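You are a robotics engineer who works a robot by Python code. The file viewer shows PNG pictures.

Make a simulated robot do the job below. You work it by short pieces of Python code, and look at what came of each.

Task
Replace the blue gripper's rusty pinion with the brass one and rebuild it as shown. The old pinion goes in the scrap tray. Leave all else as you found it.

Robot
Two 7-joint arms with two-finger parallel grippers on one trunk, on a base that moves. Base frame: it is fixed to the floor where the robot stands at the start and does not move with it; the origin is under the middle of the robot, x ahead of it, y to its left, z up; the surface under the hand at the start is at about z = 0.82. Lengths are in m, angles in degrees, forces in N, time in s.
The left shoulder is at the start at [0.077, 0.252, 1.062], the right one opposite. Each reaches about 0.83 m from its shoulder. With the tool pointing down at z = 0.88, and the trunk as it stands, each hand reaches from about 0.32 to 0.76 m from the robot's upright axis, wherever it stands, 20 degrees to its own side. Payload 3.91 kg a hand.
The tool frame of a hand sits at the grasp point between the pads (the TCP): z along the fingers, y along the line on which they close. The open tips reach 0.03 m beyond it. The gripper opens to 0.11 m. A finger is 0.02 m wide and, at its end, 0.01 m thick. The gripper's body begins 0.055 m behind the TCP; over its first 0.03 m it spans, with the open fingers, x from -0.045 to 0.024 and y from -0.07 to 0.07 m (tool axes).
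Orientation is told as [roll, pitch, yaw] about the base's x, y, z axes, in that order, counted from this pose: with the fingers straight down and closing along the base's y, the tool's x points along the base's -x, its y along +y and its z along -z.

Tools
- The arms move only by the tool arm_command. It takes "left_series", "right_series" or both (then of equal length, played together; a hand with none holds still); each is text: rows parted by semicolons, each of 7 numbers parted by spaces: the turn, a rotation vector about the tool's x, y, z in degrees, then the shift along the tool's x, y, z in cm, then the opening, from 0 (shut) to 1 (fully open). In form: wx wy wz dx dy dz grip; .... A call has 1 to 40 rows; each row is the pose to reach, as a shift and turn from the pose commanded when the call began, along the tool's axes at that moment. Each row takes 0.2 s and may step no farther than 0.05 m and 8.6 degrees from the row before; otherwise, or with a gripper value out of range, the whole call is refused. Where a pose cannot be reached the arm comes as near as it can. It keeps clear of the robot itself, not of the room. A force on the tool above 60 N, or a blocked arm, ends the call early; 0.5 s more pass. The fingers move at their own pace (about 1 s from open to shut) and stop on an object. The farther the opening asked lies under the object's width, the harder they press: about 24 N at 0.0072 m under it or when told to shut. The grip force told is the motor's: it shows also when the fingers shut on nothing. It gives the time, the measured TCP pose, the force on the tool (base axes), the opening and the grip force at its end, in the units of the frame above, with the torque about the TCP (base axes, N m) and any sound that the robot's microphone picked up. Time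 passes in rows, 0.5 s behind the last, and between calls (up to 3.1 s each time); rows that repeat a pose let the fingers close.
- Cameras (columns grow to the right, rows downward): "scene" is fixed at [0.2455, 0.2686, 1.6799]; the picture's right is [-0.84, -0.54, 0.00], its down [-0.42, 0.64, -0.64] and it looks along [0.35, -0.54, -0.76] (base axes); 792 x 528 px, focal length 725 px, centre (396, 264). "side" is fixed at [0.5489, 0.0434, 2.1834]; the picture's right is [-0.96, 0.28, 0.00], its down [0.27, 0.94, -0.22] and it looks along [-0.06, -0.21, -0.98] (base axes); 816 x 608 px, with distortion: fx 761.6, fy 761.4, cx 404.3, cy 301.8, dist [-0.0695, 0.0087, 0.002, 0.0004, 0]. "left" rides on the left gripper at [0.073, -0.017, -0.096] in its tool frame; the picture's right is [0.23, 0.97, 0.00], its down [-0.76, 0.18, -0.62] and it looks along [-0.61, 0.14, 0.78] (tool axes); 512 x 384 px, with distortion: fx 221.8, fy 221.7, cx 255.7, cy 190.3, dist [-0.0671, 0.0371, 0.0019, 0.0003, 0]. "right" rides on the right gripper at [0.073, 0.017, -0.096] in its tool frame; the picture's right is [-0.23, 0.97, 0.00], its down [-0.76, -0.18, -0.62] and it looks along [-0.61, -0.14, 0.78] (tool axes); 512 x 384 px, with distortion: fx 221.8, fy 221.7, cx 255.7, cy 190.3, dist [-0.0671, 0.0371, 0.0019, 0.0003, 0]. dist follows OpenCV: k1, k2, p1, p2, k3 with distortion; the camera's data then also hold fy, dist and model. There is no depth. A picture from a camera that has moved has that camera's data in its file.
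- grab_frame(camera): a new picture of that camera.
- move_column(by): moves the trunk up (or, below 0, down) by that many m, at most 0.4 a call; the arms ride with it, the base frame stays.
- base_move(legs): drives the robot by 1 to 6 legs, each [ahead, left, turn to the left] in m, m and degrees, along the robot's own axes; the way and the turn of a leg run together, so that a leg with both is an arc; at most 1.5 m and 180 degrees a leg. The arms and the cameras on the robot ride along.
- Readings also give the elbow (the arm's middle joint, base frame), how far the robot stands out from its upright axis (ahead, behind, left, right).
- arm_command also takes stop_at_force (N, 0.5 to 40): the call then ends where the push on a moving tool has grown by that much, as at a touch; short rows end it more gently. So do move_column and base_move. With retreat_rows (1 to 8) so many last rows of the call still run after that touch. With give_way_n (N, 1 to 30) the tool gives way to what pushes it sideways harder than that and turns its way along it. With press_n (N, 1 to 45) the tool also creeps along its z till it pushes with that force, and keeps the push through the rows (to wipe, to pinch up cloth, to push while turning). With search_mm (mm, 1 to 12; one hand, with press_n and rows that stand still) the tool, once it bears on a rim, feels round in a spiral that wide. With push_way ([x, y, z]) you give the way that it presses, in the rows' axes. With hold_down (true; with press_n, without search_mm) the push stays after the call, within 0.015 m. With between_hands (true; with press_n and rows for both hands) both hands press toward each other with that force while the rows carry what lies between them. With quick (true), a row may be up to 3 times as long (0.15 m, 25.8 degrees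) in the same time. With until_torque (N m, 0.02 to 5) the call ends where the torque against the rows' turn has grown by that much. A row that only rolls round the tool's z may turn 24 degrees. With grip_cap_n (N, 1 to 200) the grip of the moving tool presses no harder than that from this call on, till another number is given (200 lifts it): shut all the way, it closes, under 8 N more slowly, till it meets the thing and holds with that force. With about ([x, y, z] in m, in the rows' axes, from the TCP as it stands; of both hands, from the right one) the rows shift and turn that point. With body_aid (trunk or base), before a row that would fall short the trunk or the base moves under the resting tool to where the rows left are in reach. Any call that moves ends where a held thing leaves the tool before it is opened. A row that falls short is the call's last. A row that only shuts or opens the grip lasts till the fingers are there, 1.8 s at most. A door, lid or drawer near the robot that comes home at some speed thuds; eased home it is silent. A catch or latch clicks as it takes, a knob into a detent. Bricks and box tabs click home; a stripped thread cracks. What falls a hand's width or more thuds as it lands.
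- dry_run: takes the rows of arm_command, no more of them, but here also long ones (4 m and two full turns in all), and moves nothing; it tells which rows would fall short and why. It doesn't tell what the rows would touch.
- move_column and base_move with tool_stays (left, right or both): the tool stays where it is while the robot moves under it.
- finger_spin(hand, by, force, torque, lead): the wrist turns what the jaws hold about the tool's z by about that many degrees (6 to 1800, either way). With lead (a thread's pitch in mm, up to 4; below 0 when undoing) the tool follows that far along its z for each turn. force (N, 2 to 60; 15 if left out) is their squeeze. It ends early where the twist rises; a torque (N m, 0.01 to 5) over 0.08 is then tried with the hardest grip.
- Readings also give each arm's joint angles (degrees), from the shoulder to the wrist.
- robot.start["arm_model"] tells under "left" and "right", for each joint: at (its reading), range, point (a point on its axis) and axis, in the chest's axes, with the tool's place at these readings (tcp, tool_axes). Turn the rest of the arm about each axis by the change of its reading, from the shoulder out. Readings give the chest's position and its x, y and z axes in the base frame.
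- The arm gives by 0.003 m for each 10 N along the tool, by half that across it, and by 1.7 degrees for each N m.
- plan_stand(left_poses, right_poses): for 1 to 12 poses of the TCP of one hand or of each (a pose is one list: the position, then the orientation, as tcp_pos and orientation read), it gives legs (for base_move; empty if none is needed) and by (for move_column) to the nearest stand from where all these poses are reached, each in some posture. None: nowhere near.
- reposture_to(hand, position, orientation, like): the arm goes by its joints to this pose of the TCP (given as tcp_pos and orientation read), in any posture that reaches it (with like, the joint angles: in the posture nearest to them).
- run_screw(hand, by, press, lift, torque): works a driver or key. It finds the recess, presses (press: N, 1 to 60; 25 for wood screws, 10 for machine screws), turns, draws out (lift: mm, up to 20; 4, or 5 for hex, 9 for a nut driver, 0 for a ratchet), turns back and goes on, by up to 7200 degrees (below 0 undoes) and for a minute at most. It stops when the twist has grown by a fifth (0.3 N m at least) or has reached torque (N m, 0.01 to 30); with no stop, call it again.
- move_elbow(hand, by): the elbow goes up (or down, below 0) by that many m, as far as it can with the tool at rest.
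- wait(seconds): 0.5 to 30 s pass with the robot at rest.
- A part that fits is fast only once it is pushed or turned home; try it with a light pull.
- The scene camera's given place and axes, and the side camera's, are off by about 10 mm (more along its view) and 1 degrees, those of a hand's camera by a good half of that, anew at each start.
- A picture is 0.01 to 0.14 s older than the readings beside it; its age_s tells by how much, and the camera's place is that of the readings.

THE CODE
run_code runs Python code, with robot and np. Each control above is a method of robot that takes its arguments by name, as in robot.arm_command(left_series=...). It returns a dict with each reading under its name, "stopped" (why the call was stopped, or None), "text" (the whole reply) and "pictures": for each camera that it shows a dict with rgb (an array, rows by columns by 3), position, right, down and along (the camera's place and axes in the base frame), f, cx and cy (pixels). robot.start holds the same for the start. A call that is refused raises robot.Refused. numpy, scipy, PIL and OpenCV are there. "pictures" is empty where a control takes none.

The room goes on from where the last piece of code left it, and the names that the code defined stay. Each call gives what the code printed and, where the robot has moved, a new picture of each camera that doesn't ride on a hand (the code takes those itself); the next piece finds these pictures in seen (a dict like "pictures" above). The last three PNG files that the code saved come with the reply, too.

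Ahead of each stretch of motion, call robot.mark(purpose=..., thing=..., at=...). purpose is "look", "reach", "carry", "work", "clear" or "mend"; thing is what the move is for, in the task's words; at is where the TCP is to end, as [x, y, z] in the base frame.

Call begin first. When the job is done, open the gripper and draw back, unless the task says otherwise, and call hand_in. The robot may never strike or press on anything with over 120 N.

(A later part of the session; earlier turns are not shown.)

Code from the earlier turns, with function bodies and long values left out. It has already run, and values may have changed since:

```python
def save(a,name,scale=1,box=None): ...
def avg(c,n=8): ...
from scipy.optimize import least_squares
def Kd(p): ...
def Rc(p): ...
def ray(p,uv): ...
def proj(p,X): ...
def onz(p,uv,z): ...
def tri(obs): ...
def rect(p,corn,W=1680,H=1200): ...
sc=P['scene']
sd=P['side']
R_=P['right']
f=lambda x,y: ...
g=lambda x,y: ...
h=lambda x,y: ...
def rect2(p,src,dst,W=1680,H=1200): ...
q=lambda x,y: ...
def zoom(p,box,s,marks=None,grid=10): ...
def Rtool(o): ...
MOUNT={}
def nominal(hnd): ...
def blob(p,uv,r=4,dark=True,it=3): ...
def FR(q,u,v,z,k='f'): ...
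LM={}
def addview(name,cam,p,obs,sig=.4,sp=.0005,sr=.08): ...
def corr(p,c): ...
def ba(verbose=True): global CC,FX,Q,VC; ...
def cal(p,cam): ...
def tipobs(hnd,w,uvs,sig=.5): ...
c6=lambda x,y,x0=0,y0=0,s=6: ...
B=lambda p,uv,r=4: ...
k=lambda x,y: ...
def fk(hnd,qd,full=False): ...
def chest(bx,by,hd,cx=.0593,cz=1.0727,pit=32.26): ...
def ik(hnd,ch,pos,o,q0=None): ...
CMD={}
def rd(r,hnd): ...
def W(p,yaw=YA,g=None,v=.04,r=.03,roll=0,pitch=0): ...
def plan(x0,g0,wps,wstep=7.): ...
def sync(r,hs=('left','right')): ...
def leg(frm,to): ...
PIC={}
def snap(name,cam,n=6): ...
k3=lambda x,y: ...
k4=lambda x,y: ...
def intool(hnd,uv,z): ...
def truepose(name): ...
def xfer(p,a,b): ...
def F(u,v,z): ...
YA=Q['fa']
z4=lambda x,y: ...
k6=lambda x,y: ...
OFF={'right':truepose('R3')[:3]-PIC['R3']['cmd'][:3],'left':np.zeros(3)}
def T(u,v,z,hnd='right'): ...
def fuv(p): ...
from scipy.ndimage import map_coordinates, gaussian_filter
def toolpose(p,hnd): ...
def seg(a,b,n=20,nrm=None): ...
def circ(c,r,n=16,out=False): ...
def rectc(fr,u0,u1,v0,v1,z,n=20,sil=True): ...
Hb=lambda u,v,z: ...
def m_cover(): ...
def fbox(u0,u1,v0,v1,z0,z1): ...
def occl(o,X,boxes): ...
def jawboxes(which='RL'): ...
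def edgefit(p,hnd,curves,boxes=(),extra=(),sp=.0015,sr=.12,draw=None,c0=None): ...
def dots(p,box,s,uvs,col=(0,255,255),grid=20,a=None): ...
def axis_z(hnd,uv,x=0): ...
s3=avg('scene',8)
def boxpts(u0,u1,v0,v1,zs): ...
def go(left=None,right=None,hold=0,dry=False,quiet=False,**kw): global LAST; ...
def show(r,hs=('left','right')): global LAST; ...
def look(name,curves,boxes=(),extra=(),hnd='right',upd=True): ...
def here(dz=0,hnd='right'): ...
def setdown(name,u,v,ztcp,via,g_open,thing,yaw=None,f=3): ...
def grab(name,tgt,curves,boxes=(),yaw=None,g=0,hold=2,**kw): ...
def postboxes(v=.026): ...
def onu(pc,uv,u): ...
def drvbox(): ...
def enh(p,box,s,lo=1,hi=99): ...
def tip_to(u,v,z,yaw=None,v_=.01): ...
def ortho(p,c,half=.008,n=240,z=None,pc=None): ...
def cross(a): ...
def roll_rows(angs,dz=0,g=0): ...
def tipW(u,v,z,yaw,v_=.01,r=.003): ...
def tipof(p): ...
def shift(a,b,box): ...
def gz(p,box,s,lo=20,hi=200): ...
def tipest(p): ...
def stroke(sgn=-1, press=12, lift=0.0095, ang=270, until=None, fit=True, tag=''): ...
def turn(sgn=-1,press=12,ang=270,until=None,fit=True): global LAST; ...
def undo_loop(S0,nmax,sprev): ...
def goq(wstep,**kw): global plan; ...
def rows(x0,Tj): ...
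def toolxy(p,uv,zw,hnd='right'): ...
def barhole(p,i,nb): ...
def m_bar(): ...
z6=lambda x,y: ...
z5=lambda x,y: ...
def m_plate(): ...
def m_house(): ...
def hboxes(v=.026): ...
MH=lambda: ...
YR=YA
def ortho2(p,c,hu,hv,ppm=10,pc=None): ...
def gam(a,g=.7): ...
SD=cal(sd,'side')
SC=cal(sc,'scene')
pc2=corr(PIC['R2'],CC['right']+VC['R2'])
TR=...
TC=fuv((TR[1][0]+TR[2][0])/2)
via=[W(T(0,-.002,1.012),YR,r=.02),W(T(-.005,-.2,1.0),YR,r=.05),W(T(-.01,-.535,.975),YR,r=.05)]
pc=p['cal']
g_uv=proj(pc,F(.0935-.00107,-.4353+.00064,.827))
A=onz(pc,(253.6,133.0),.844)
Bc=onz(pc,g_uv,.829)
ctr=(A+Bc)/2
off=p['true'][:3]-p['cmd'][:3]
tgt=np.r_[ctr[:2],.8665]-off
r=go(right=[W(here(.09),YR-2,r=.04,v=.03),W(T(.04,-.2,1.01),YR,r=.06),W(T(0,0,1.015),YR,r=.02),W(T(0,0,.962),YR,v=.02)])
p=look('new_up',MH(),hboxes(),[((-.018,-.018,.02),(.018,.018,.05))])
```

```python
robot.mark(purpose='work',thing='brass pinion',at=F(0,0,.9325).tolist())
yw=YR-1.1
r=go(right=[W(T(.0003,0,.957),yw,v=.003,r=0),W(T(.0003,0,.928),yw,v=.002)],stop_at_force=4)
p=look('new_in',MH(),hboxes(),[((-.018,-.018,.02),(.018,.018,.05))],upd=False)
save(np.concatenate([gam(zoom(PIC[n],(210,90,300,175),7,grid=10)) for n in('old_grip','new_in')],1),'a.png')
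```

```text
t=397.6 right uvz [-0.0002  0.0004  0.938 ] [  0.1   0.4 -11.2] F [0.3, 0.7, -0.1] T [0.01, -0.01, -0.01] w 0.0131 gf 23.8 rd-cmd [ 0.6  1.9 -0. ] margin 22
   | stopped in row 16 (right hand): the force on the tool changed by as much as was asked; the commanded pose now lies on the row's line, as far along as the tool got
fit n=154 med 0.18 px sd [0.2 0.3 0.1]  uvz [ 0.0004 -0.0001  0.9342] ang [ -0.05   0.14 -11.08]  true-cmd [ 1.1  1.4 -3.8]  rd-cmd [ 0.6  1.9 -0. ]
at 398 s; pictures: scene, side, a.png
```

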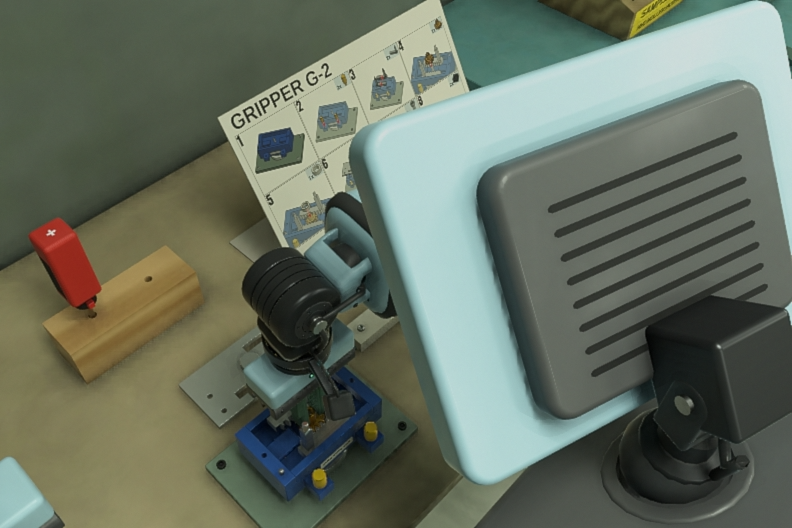

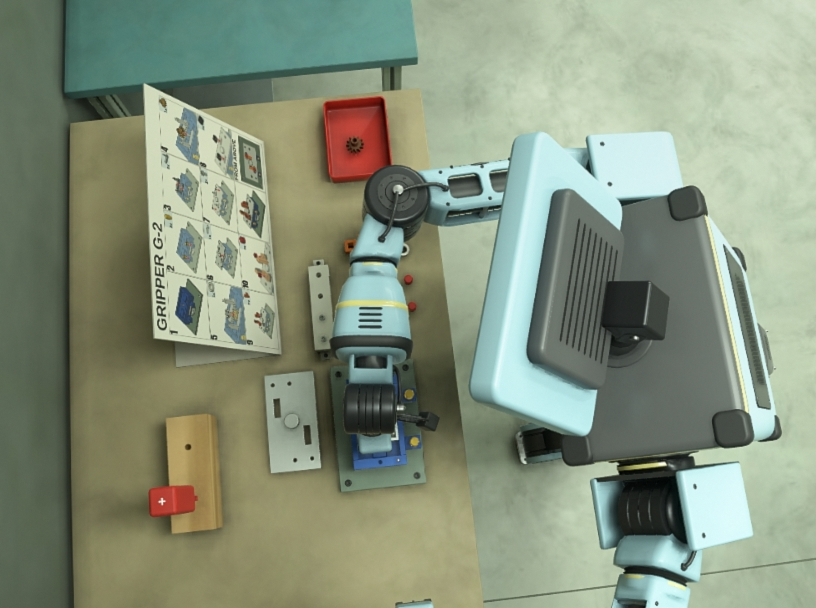

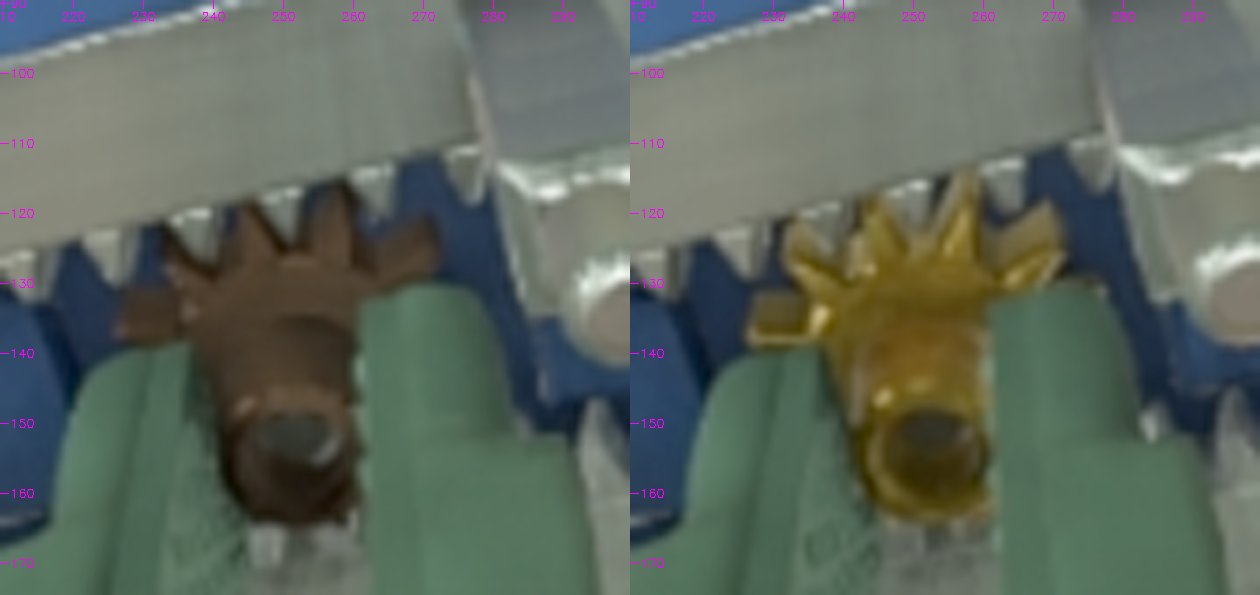

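```python
r=go(right=[W(here(-.003),yw,v=.0012)],hold=1)
p=look('new_in2',MH(),hboxes(),[((-.018,-.018,.02),(.018,.018,.05))],upd=False)
robot.mark(purpose='clear',thing='brass pinion',at=F(0,0,.965).tolist())
r=go(right=[W(here(.0015),yw,.25,v=.001)],hold=1,quiet=True)
OFF['right']=np.array([.001,.0014,-.0038])
r=go(right=[W(T(0,0,.9623),YR,.27,v=.015)],quiet=True)
p=look('new_set',MH(),hboxes())
save(np.concatenate([cross(gam(ortho2(PIC[n],F(0,0,.896),.036,.038,9))) for n in('pin_pre','new_set')],1),'a.png')
```

```text
t=398.6 right uvz [-0.0003  0.0003  0.938 ] [  0.2   0.3 -11.2] F [1.3, 1.3, 6.7] T [0.01, -0.03, -0.01] w 0.0131 gf 24.6 rd-cmd [0.5 1.8 3. ] margin 22
fit n=154 med 0.20 px sd [0.2 0.3 0.1]  uvz [ 0.0002 -0.0002  0.9342] ang [  0.11  -0.07 -11.12]  true-cmd [ 0.8  1.3 -0.8]  rd-cmd [0.5 1.8 3. ]
fit n=146 med 0.12 px sd [0.3 0.4 0.2]  uvz [-0.0002 -0.0012  0.961 ] ang [ -0.06   0.16 -10.23]  true-cmd [ 0.6  0.3 -5.1]  rd-cmd [ 0.5 -0.6 -1.9]
at 401 s; pictures: scene, side, a.png
```

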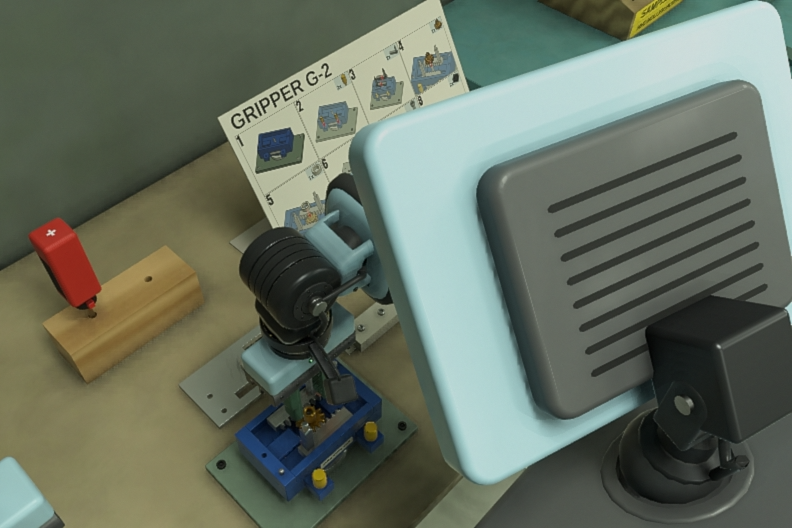

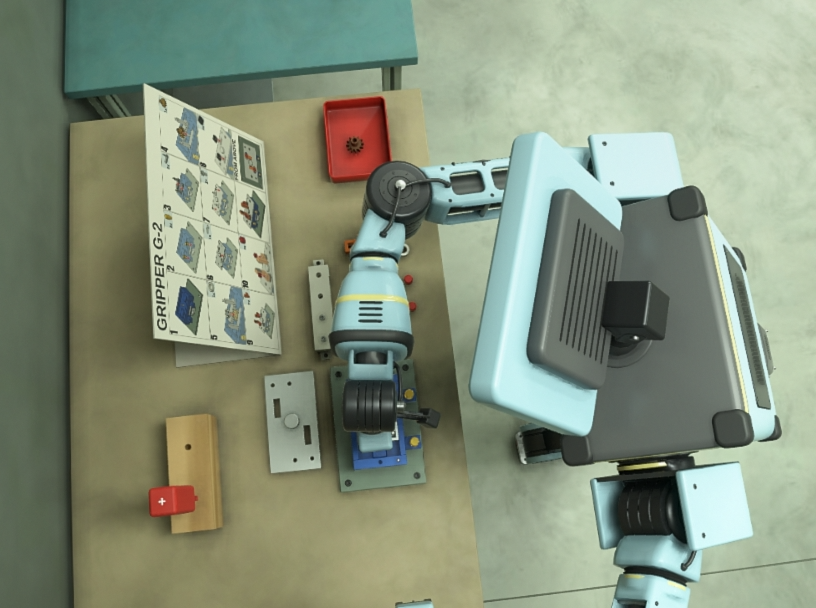

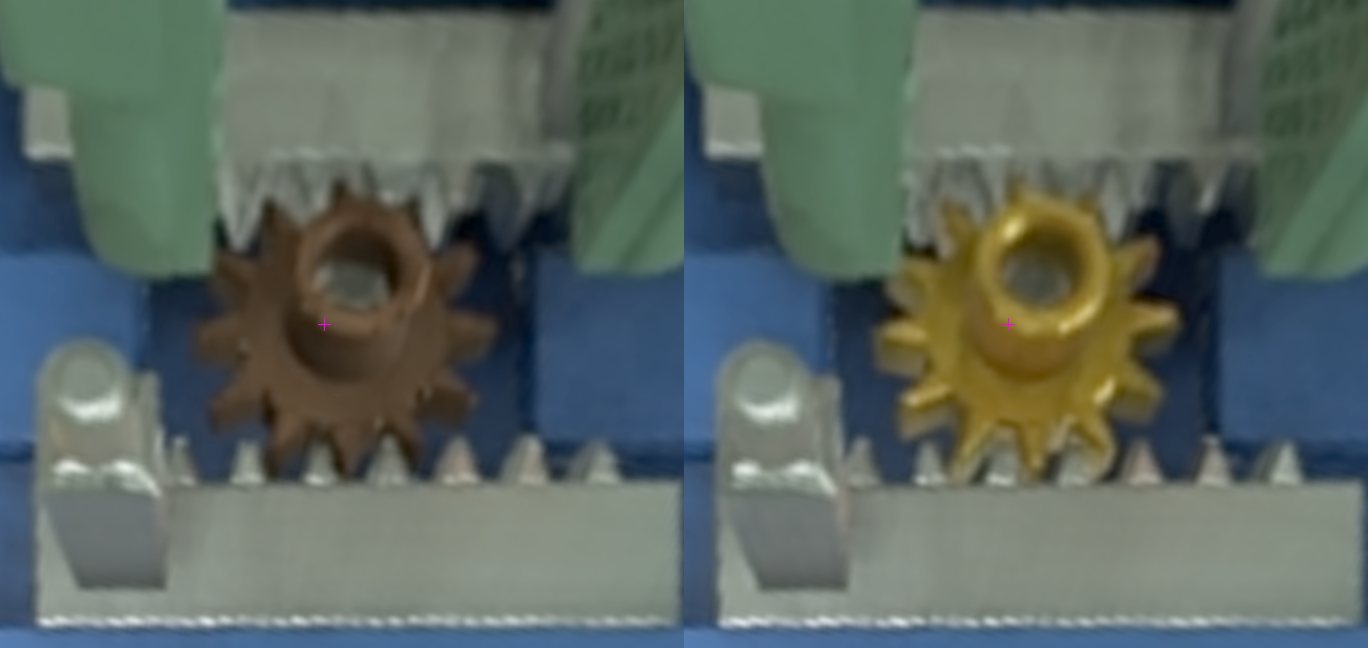

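```python
OFF['right']=np.array([.0008,.0008,-.0046])
def shift2(a,b,box,scale=False):
    x0,y0,x1,y1=box;yy,xx=np.mgrid[y0:y1,x0:x1];cx,cy=xx.mean(),yy.mean()
    def gr(im): 
        g=np.log(im+8);return np.sqrt(sum(gaussian_filter(g[...,c],1,order=o)**2 for c in range(3) for o in((0,1),(1,0))))
    A,Bm=gr(a['rgbf']),gr(b['rgbf']);t=A[y0:y1,x0:x1].ravel();t=(t-t.mean())/t.std()
    def fn(x):
        s=1+(x[2] if scale else 0);v=map_coordinates(Bm,[cy+(yy-cy)*s+x[1],cx+(xx-cx)*s+x[0]],order=3).ravel();return (v-v.mean())/v.std()-t
    best=min(((np.sum(fn([dx,dy,0])**2),dx,dy) for dx in range(-4,5) for dy in range(-5,6)))
    rr=least_squares(fn,[best[1],best[2],0],loss='soft_l1',x_scale=[1,1,.02]);return np.round(rr.x,3),round(1-np.mean(rr.fun**2)/2,2)
def px2tool(d,z,dz=0):
    m=corr(MOUNT['right'],CC['right']);uv=proj(m,np.array([0,0,z]))+d[:2];return onz(m,uv,z+dz)[:2]
def fetch(name,u,v,ztcp,g,thing,via,wexp,cap=None):
    robot.mark(purpose='reach',thing=thing,at=F(u,v,ztcp).tolist())
    r=go(right=via+[W(T(u,v,ztcp+.07),YR,g,r=.04),W(T(u,v,ztcp+.012),YR,v=.025)],quiet=True)
    if r['stopped']: show(r,['right']);raise SystemExit('stopped')
    snap(name+'_pre2','right')
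    r=go(right=[W(T(u,v,ztcp),YR,v=.006)],quiet=True,stop_at_force=5)
    if r['stopped']: show(r,['right'])
    snap(name+'_at2','right')
    r=go(right=[W(here(),YR,0)],hold=2,**({'grip_cap_n':cap} if cap else {}))
    snap(name+'_grip2','right')
    assert abs(r['right_grip_width']-wexp)<.002
    return r
fetch('ring',-.080,-.315,.8515,.33,'ring on the pinion',[W(T(0,-.003,1.005),YR,r=.025),W(T(-.05,-.17,.99),YR,r=.06)],.023)
robot.mark(purpose='carry',thing='ring on the pinion',at=F(0,0,.932).tolist())
r=go(right=[W(here(.10),YR,r=.04),W(T(-.03,-.12,1.01),YR,r=.05),W(T(0,0,1.012),YR,r=.02),W(T(0,0,.953),YR,v=.02)])
p=look('ring_up2',MH(),hboxes(),[((-.013,-.013,.025),(.013,.013,.038))])
print(shift2(PIC['ring_left'],PIC['ring_at2'],(230,125,276,172),True),shift2(PIC['ring_down'],PIC['ring_grip2'],(239,125,266,172),True))
save(np.concatenate([gam(zoom(PIC[n],(220,105,290,180),7,grid=10)) for n in('ring_up','ring_grip2','ring_up2')],1),'a.png')
```

```text
t=406.1 right uvz [-0.0801 -0.3149  0.8554] [  0.1   0.3 -10.2] F [-0.21, 0.37, 0.19] T [0.0, -0.01, 0.02] w 0.023 gf 23.7 rd-cmd [ 0.8  0.9 -0.7] margin 13
t=409.4 right uvz [-0.0005  0.0006  0.9558] [  0.1   0.3 -10.2] F [-0.1, 0.1, 0.0] T [-0.05, 0.01, 0.02] w 0.023 gf 24.0 rd-cmd [ 0.4  1.4 -1.8] margin 20
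fit n=153 med 0.10 px sd [0.3 0.3 0.2]  uvz [0.0002 0.0007 0.9531] ang [ -0.07   0.23 -10.23]  true-cmd [ 1.1  1.5 -4.5]  rd-cmd [ 0.4  1.4 -1.8]
(array([-1.339, -1.128, -0.001]), np.float32(0.97)) (array([-0.073, -0.913, -0.003]), np.float32(0.97))
at 409 s; pictures: scene, side, a.png
```

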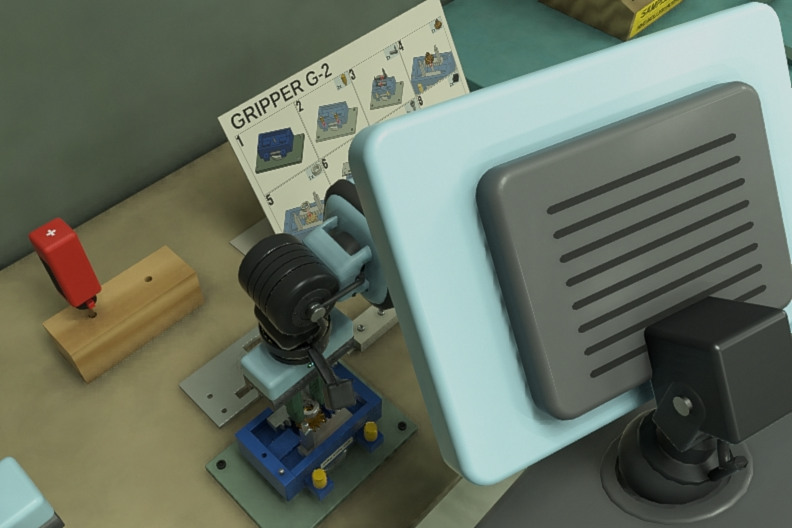

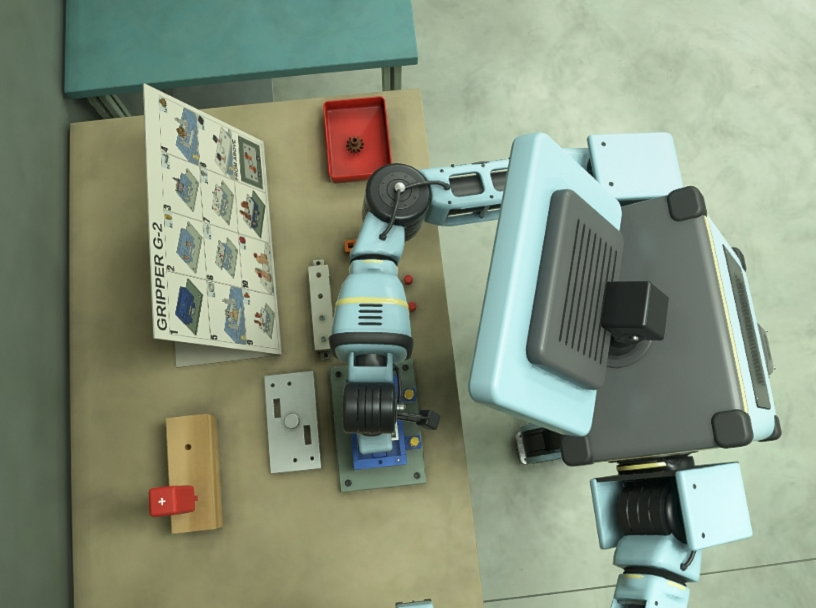

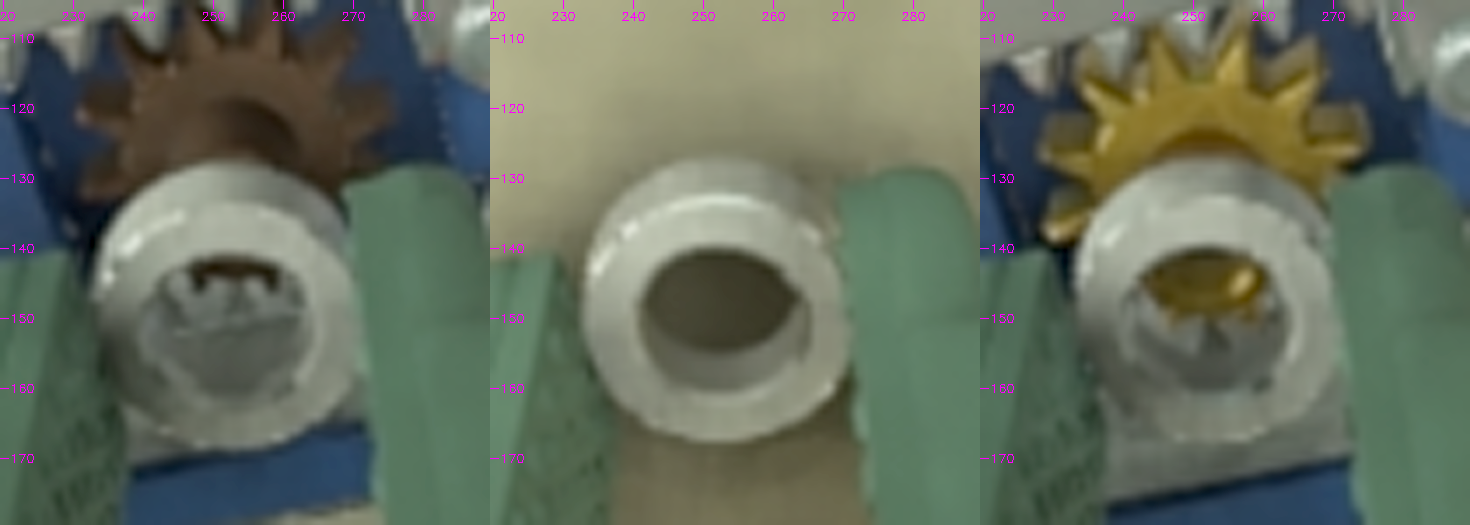

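```python
robot.mark(purpose='work',thing='ring on the pinion',at=F(0,0,.932).tolist())
r=go(right=[W(T(.0001,0,.950),YR,v=.002,r=0),W(T(.0001,0,.927),YR,v=.002)],stop_at_force=4)
p=look('ring_in',MH(),hboxes(),[((-.013,-.013,.025),(.013,.013,.038))])
save(np.concatenate([gam(zoom(PIC[n],(220,105,290,180),7,grid=10)) for n in('ring_grip','ring_in')],1),'a.png')
```

```text
t=411.2 right uvz [-0.0004 -0.0003  0.9502] [  0.1   0.3 -10.2] F [-0.9, -0.8, 0.0] T [-0.02, 0.01, -0.01] w 0.023 gf 23.5 rd-cmd [ 0.6  1.2 -0. ] margin 20
   | stopped in row 6 (right hand): the force on the tool changed by as much as was asked; the commanded pose now lies on the row's line, as far along as the tool got
fit n=151 med 0.11 px sd [0.2 0.3 0.2]  uvz [-0.0003 -0.0013  0.9477] ang [ -0.01   0.14 -10.23]  true-cmd [ 0.4  0.3 -2.5]  rd-cmd [ 0.6  1.2 -0. ]
at 411 s; pictures: scene, side, a.png
```

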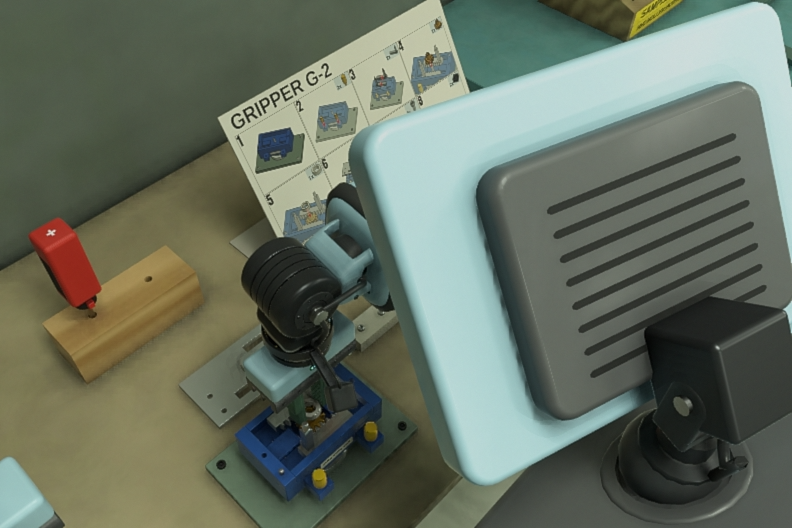

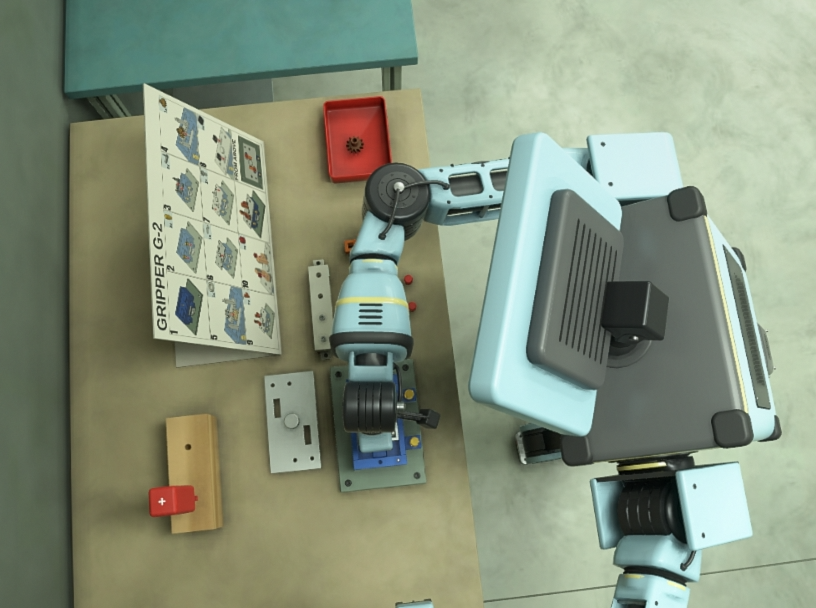

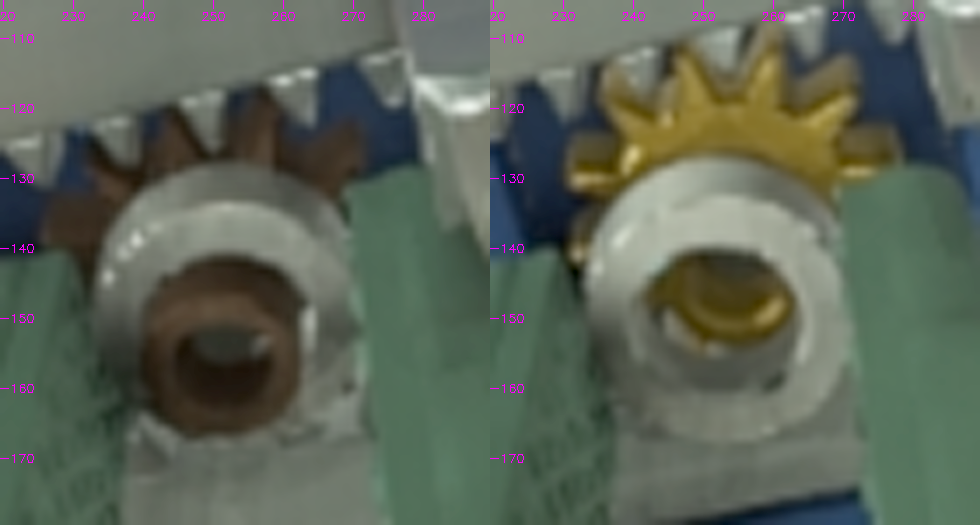

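```python
def insert(name,u,v,zseat,model,boxes,extra,yaw=None,f=4,tries=3,tol=.0025,over=.004):
    yaw=YR if yaw is None else yaw
    for i in range(tries):
        z=CMD['right'][2]+OFF['right'][2]
        r=go(right=[W(T(u,v,z+(.0006 if i or STUCK[0] else -.0015)),yaw,v=.002,r=0),W(T(u,v,zseat-over),yaw,v=.002)],stop_at_force=f)
        p=look(name+'_in',model,boxes,extra)
        STUCK[0]=p['true'][2]>zseat+tol
        if not STUCK[0]: return p
    return p
STUCK=[True]
p=insert('ring',.0001,0,.9325,MH(),hboxes(),[((-.013,-.013,.025),(.013,.013,.038))],tries=2)
save(np.concatenate([gam(zoom(PIC[n],(220,105,290,180),7,grid=10)) for n in('ring_grip','ring_in')],1),'a.png')
```

```text
t=414.2 right uvz [0.0003 0.0003 0.9373] [  0.1   0.3 -10.2] F [0.8, 0.2, 0.6] T [0.02, -0.03, 0.04] w 0.023 gf 23.9 rd-cmd [ 0.7  0.5 -0. ] margin 21
   | stopped in row 13 (right hand): the force on the tool changed by as much as was asked; the commanded pose now lies on the row's line, as far along as the tool got
fit n=152 med 0.18 px sd [0.2 0.3 0.1]  uvz [0.0008 0.0003 0.9328] ang [ -0.01   0.13 -10.2 ]  true-cmd [ 1.2  0.4 -4.5]  rd-cmd [ 0.7  0.5 -0. ]
at 414 s; pictures: scene, side, a.png
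```

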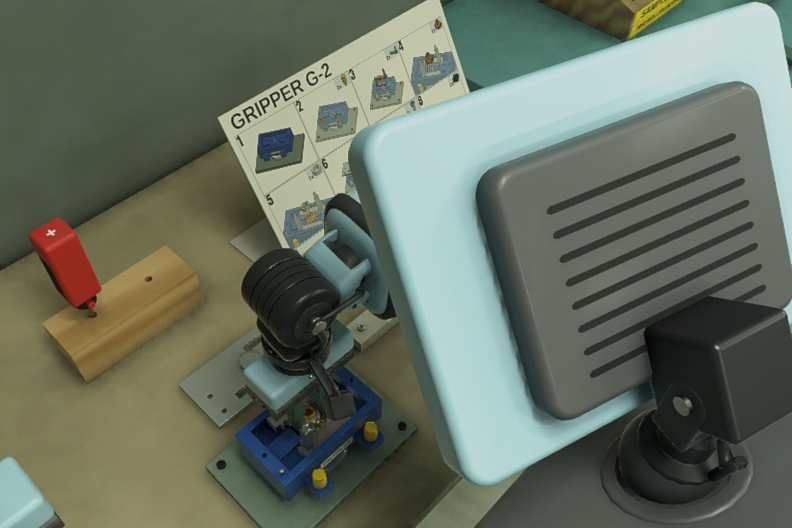

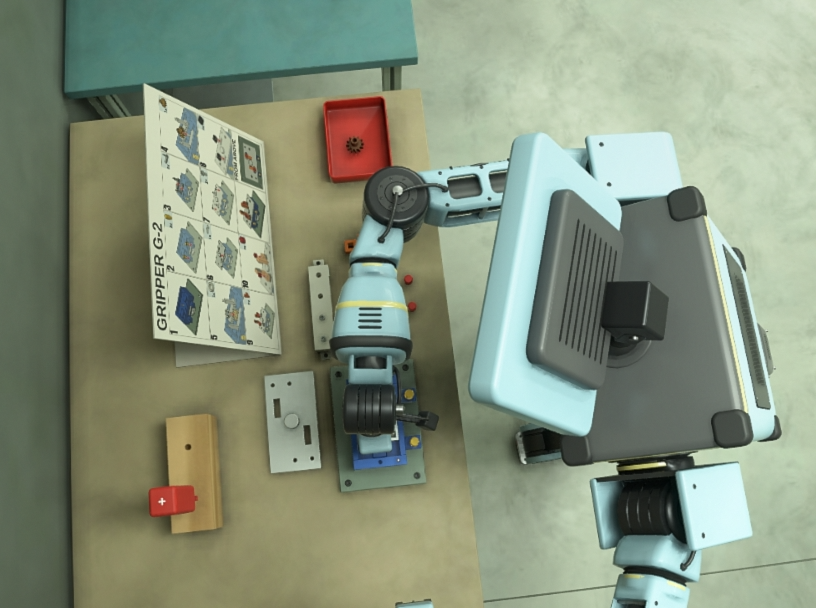

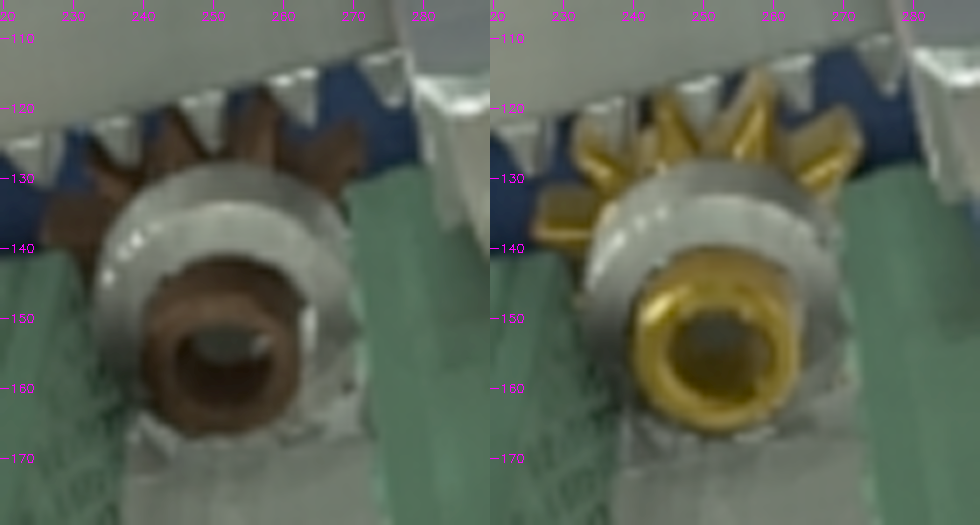

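```python
robot.mark(purpose='clear',thing='ring on the pinion',at=F(0,0,.985).tolist())
r=go(right=[W(here(),YR,.33)],hold=1,quiet=True);snap('ring_set','right')
OFF['right']=np.array([.001,.0007,-.0042])
fetch('cov',.1497,-.0205,.858,.36,'cover',[W(here(.075),YR,r=.02),W(T(.1,-.014,1.0),YR,r=.04)],.0267)
robot.mark(purpose='carry',thing='cover',at=F(0,0,.943).tolist())
r=go(right=[W(here(.145),YR,r=.04,v=.03),W(T(.001,0,1.012),YR,r=.008,v=.03),W(T(.001,0,1.0),YR,v=.01)])
def fake(p,pose,hnd='right'):
    Rt=Rtool(pose[3:]);m=MOUNT[hnd];Rm=Rt@Rc(m)
    return dict(p,position=pose[:3]+Rt@m['position'],right=Rm[:,0],down=Rm[:,1],along=Rm[:,2],cmd=pose,rd=pose)
def m_cov2(): return m_cover()+[circ(F(0,s*Q['sv'],Q['zc']),.003,10) for s in(1,-1)]
def held(p,pose,curves,extra=(),sr=.7,sp=.002):
    f_=fake(p,pose);o=edgefit(f_,'right',curves,(),extra,sp=sp,sr=sr);return o,f_
held_box=[((-.085,-.09,.035),(.046,.09,.042)),((-.046,-.09,.035),(.046,.09,.042))][1:]
p=look('cov_up2',MH(),hboxes(),held_box,upd=False)
nom=np.r_[F(.001,0,.9432),0,0,YA]
o1,f1=held(PIC['cov_up'],nom,m_cov2());o0,f0=held(PIC['cov_grip'],nom,m_cov2());o2,f2=held(p,nom,m_cov2())
s26=avg('scene',8)
save(dots(p,(60,10,420,230),4,np.vstack([f2['marks']])),'a.png')
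save(np.concatenate([gam(zoom(PIC['ring_set'],(190,80,330,210),4,grid=20)),zoom(s26,(230,350,370,480),4,grid=0)],1),'b.png')
```

```text
t=420.3 right uvz [ 0.1499 -0.0207  0.8597] [  0.2   0.4 -10.2] F [0.0, -0.28, 0.25] T [0.0, 0.01, 0.02] w 0.027 gf 23.6 rd-cmd [ 1.2  0.5 -2.5] margin 14
t=423.2 right uvz [ 0.0015 -0.0022  1.0016] [  0.1   0.4 -10.2] F [0.5, 0.1, -2.8] T [0.03, 0.04, -0.03] w 0.027 gf 24.3 rd-cmd [ 1.1 -1.6 -2.6] margin 16
fit n=53 med 0.11 px sd [0.7 0.7 0.6]  uvz [ 0.0021 -0.0008  0.9997] ang [  0.09   0.43 -10.35]  true-cmd [ 2.  -0.3 -4.5]  rd-cmd [ 1.1 -1.6 -2.6]
fit n=99 med 0.19 px sd [0.9 0.6 0.2]  uvz [0.0008 0.0006 0.9433] ang [ -0.19  -0.18 -10.33]  true-cmd [-0.1  0.6  0.1]  rd-cmd [0. 0. 0.]
fit n=104 med 0.22 px sd [0.9 0.6 0.2]  uvz [0.001  0.0004 0.9433] ang [ -0.01  -0.12 -10.25]  true-cmd [0.  0.4 0.1]  rd-cmd [0. 0. 0.]
fit n=96 med 0.23 px sd [0.9 0.6 0.2]  uvz [-0.0008  0.0009  0.9422] ang [ -0.21   0.31 -10.24]  true-cmd [-1.6  1.2 -1. ]  rd-cmd [0. 0. 0.]
at 423 s; pictures: scene, side, a.png, b.png
```

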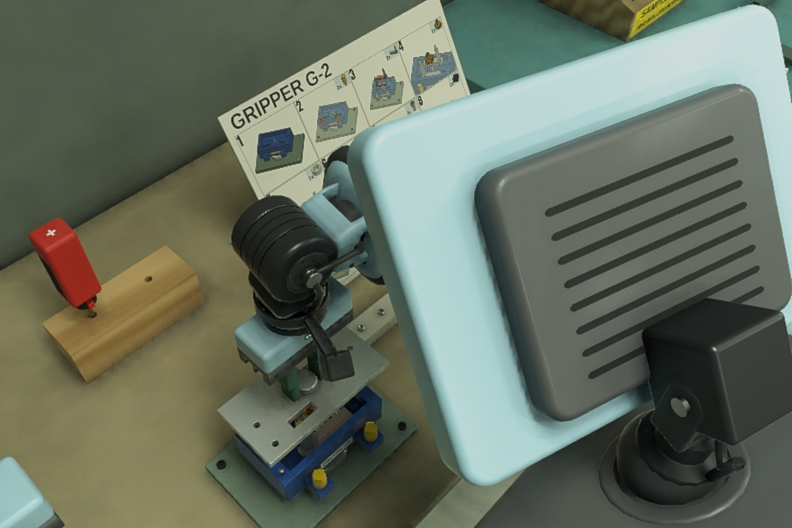

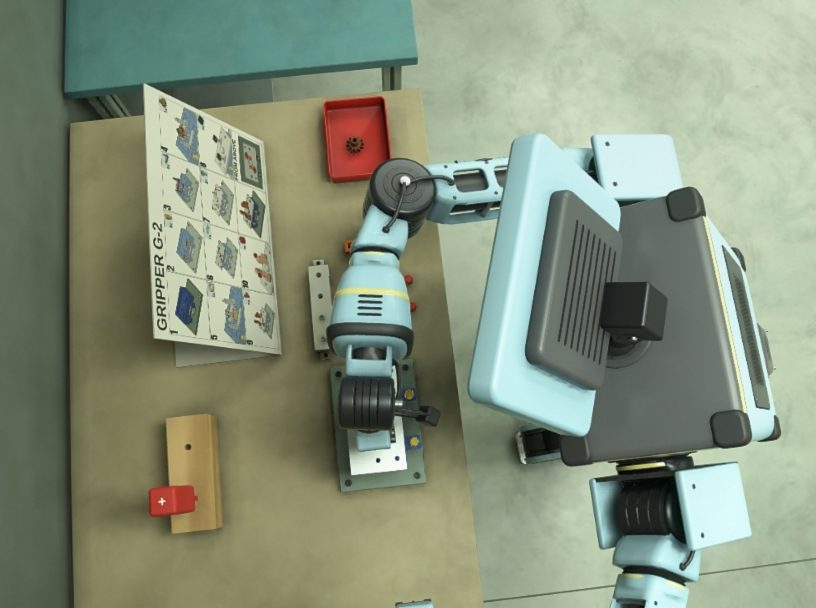

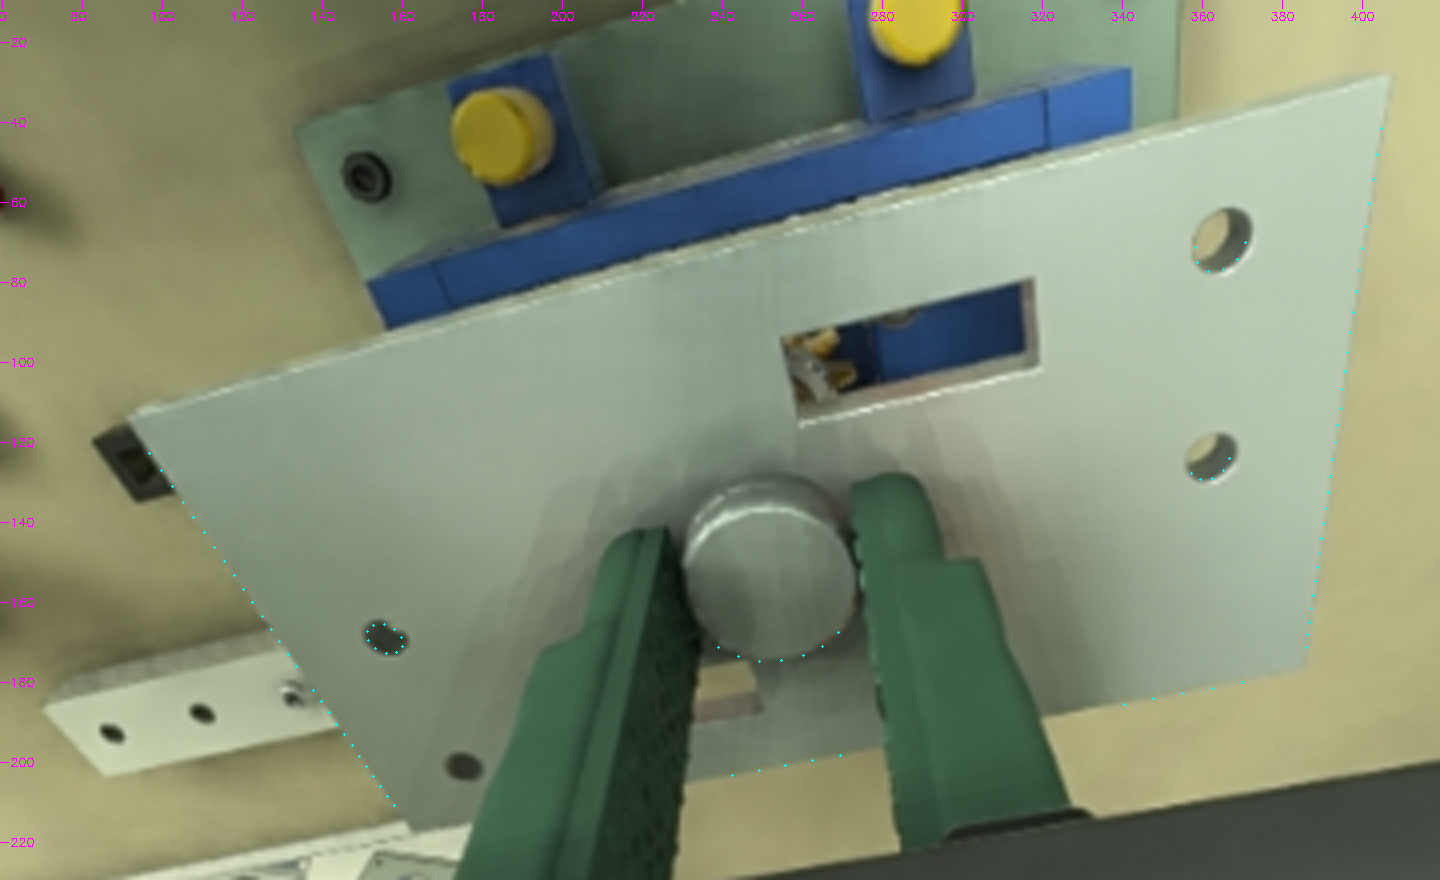

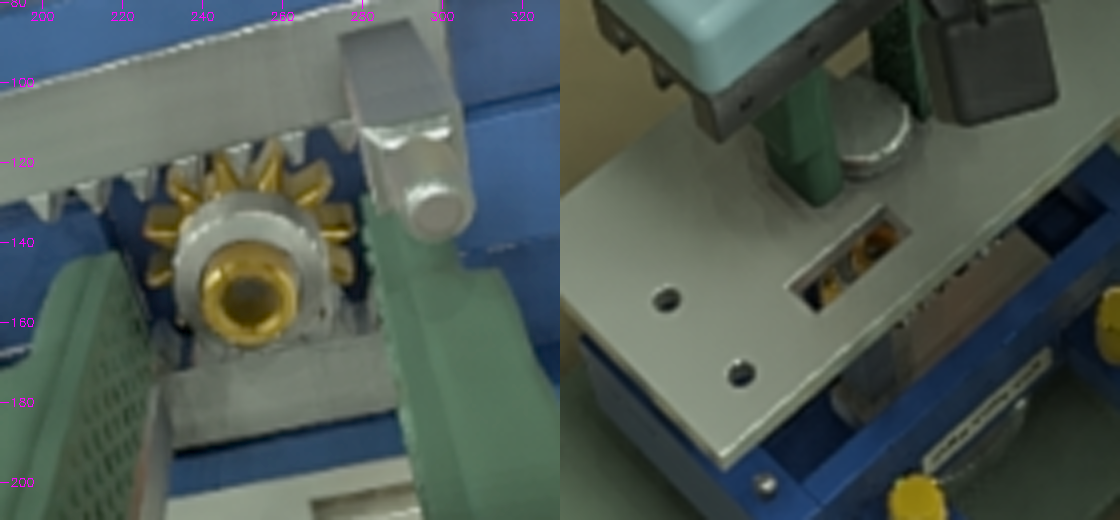

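```python
zc_=.908+(.9997-.9422)
for uv,ref,refuv in[((256.3,424.6),F(0,.0676,.908),None),((274.8,443),LM['pinL'](Q),None)]:
    b=blob(s26,uv,5);print(b,fuv(onz(SC,b,zc_)),fuv(ref))
OFF['right']=np.array([.0016,-.0005,-.0045])
robot.mark(purpose='work',thing='cover',at=F(0,0,.942).tolist())
r=go(right=[W(T(-.0007,.0007,.996),YR,v=.003,r=0),W(T(-.0007,.0007,.955),YR,v=.004)],stop_at_force=5)
p=look('cov_mid',MH(),hboxes(),held_box,upd=False);s27=avg('scene',8)
zc_=.908+(p['true'][2]-.9422)
for ref in[F(0,.0676,.908),LM['pinL'](Q),F(0,-.0676,.908)]:
    b=blob(s27,proj(SC,[ref[0],ref[1],zc_]),5);print(b,fuv(onz(SC,b,zc_)),fuv(ref))
save(np.concatenate([zoom(p,(230,40,400,160),5,grid=20),zoom(s27,(230,380,350,500),5,grid=0)],1),'a.png')
```

```text
[256.5908 424.8081] [0.0018 0.0662 0.9655] [0.     0.0676 0.908 ]
[275.1053 443.4403] [-0.0284  0.0664  0.9655] [-0.0299  0.0676  0.9087]
t=426.3 right uvz [-0.0016  0.      0.9583] [  0.2   0.4 -10.2] F [-0.1, 0.3, -3.8] T [0.02, 0.0, -0.02] w 0.027 gf 23.5 rd-cmd [ 0.6 -1.  -1.2] margin 19
fit n=54 med 0.10 px sd [0.8 0.7 0.4]  uvz [-0.001   0.0008  0.9564] ang [  0.15   0.42 -10.29]  true-cmd [ 1.3 -0.3 -3.1]  rd-cmd [ 0.6 -1.  -1.2]
[261.8893 447.0495] [-0.0013  0.0684  0.9222] [0.     0.0676 0.908 ]
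[279.7477 465.2764] [-0.0314  0.0686  0.9222] [-0.0299  0.0676  0.9087]
[351.5353 371.2022] [-0.0014 -0.0671  0.9222] [-0.     -0.0676  0.908 ]
at 426 s; pictures: scene, side, a.png
```

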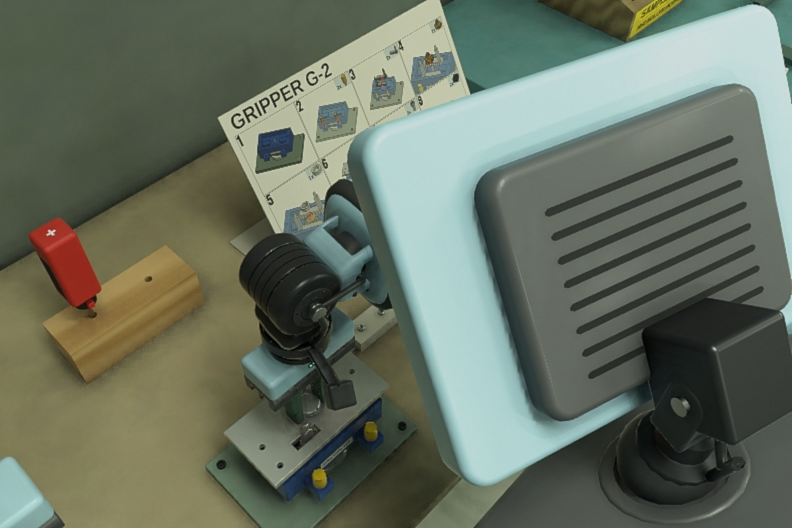

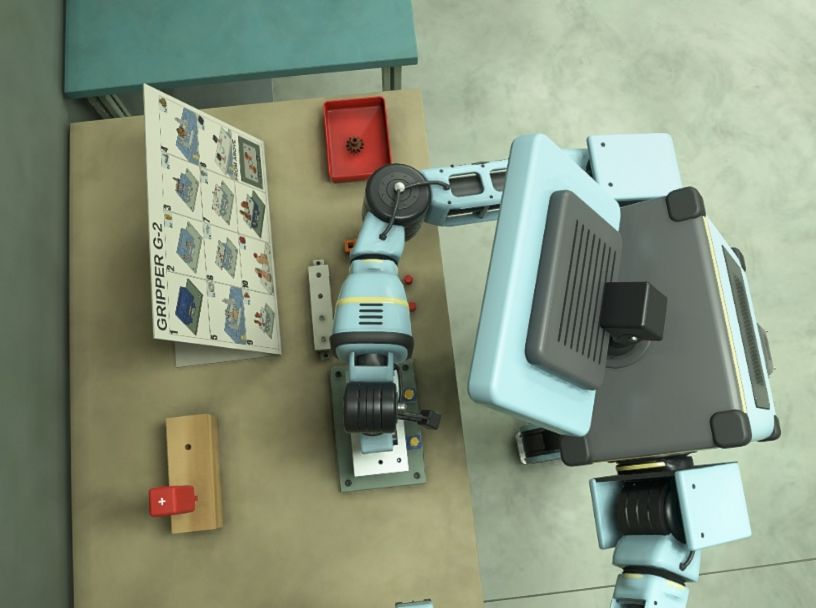

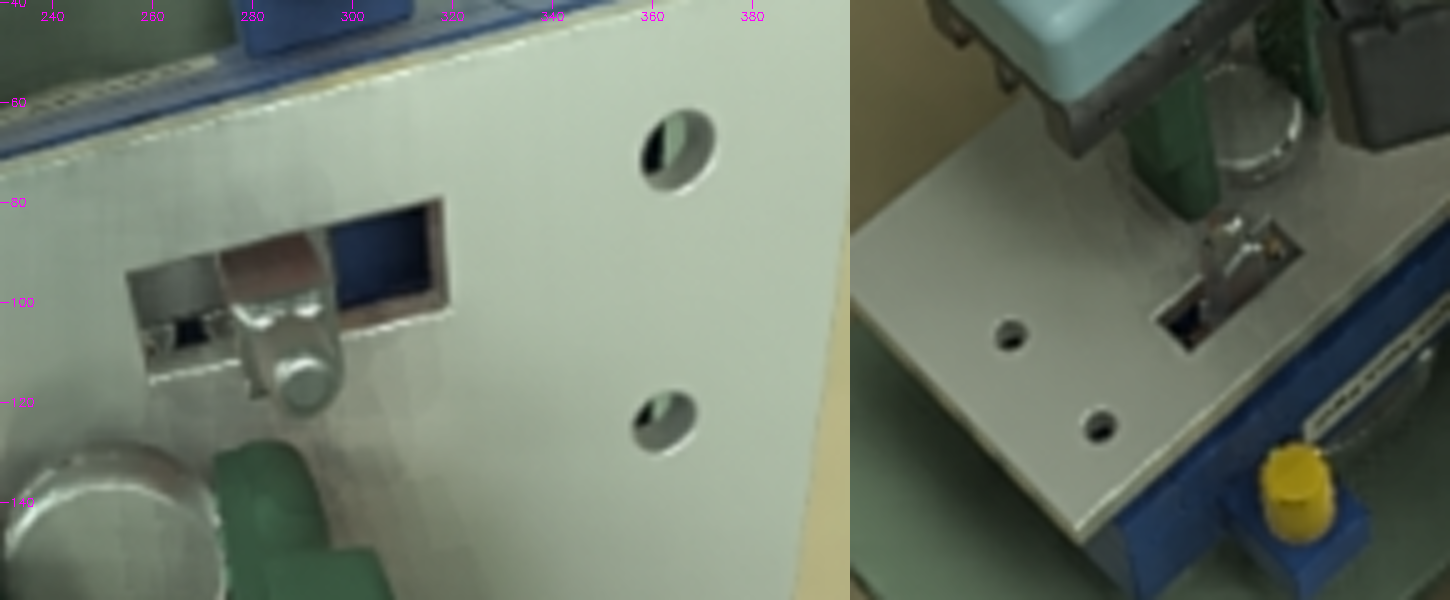

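```python
OFF['right']=np.array([.0013,-.0004,-.0035])
r=go(right=[W(T(-.0005,.0006,.953),YR,v=.002,r=0),W(T(-.0005,.0006,.936),YR,v=.002)],stop_at_force=8)
p=look('cov_in',m_cover()+m_bar()+m_plate(),postboxes(),upd=False);s28=avg('scene',8)
pb=edgefit(dict(p),'right',m_bar()+m_plate(),hboxes(),held_box)
print('cover vs start',shift(s3,s28,(274,463,288,476)),shift(s3,s28,(222,430,240,446)))
save(np.concatenate([zoom(PIC['cov_grip'],(230,40,400,160),4,grid=20),zoom(p,(230,40,400,160),4,grid=20)],1),'a.png')
```

```text
t=429.0 right uvz [-0.0015  0.001   0.9449] [  0.1   0.4 -10.3] F [-0.7, -0.1, -2.5] T [0.02, -0.05, -0.01] w 0.027 gf 23.8 rd-cmd [ 0.4  0.2 -0. ] margin 20
   | stopped in row 11 (right hand): the force on the tool changed by as much as was asked; the commanded pose now lies on the row's line, as far along as the tool got
fit n=137 med 0.11 px sd [0.2 0.3 0.2]  uvz [-0.0004  0.0004  0.9424] ang [  0.09   0.49 -10.23]  true-cmd [ 1.3 -0.6 -2.5]  rd-cmd [ 0.4  0.2 -0. ]
fit n=54 med 0.09 px sd [0.9 0.7 0.4]  uvz [-0.0004  0.001   0.9423] ang [  0.03   0.45 -10.3 ]  true-cmd [ 1.5  0.  -2.6]  rd-cmd [ 0.4  0.2 -0. ]
cover vs start (array([-0.  ,  0.06]), 12.6) (array([-0.04,  0.82]), 1.8)
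at 429 s; pictures: scene, side, a.png
```

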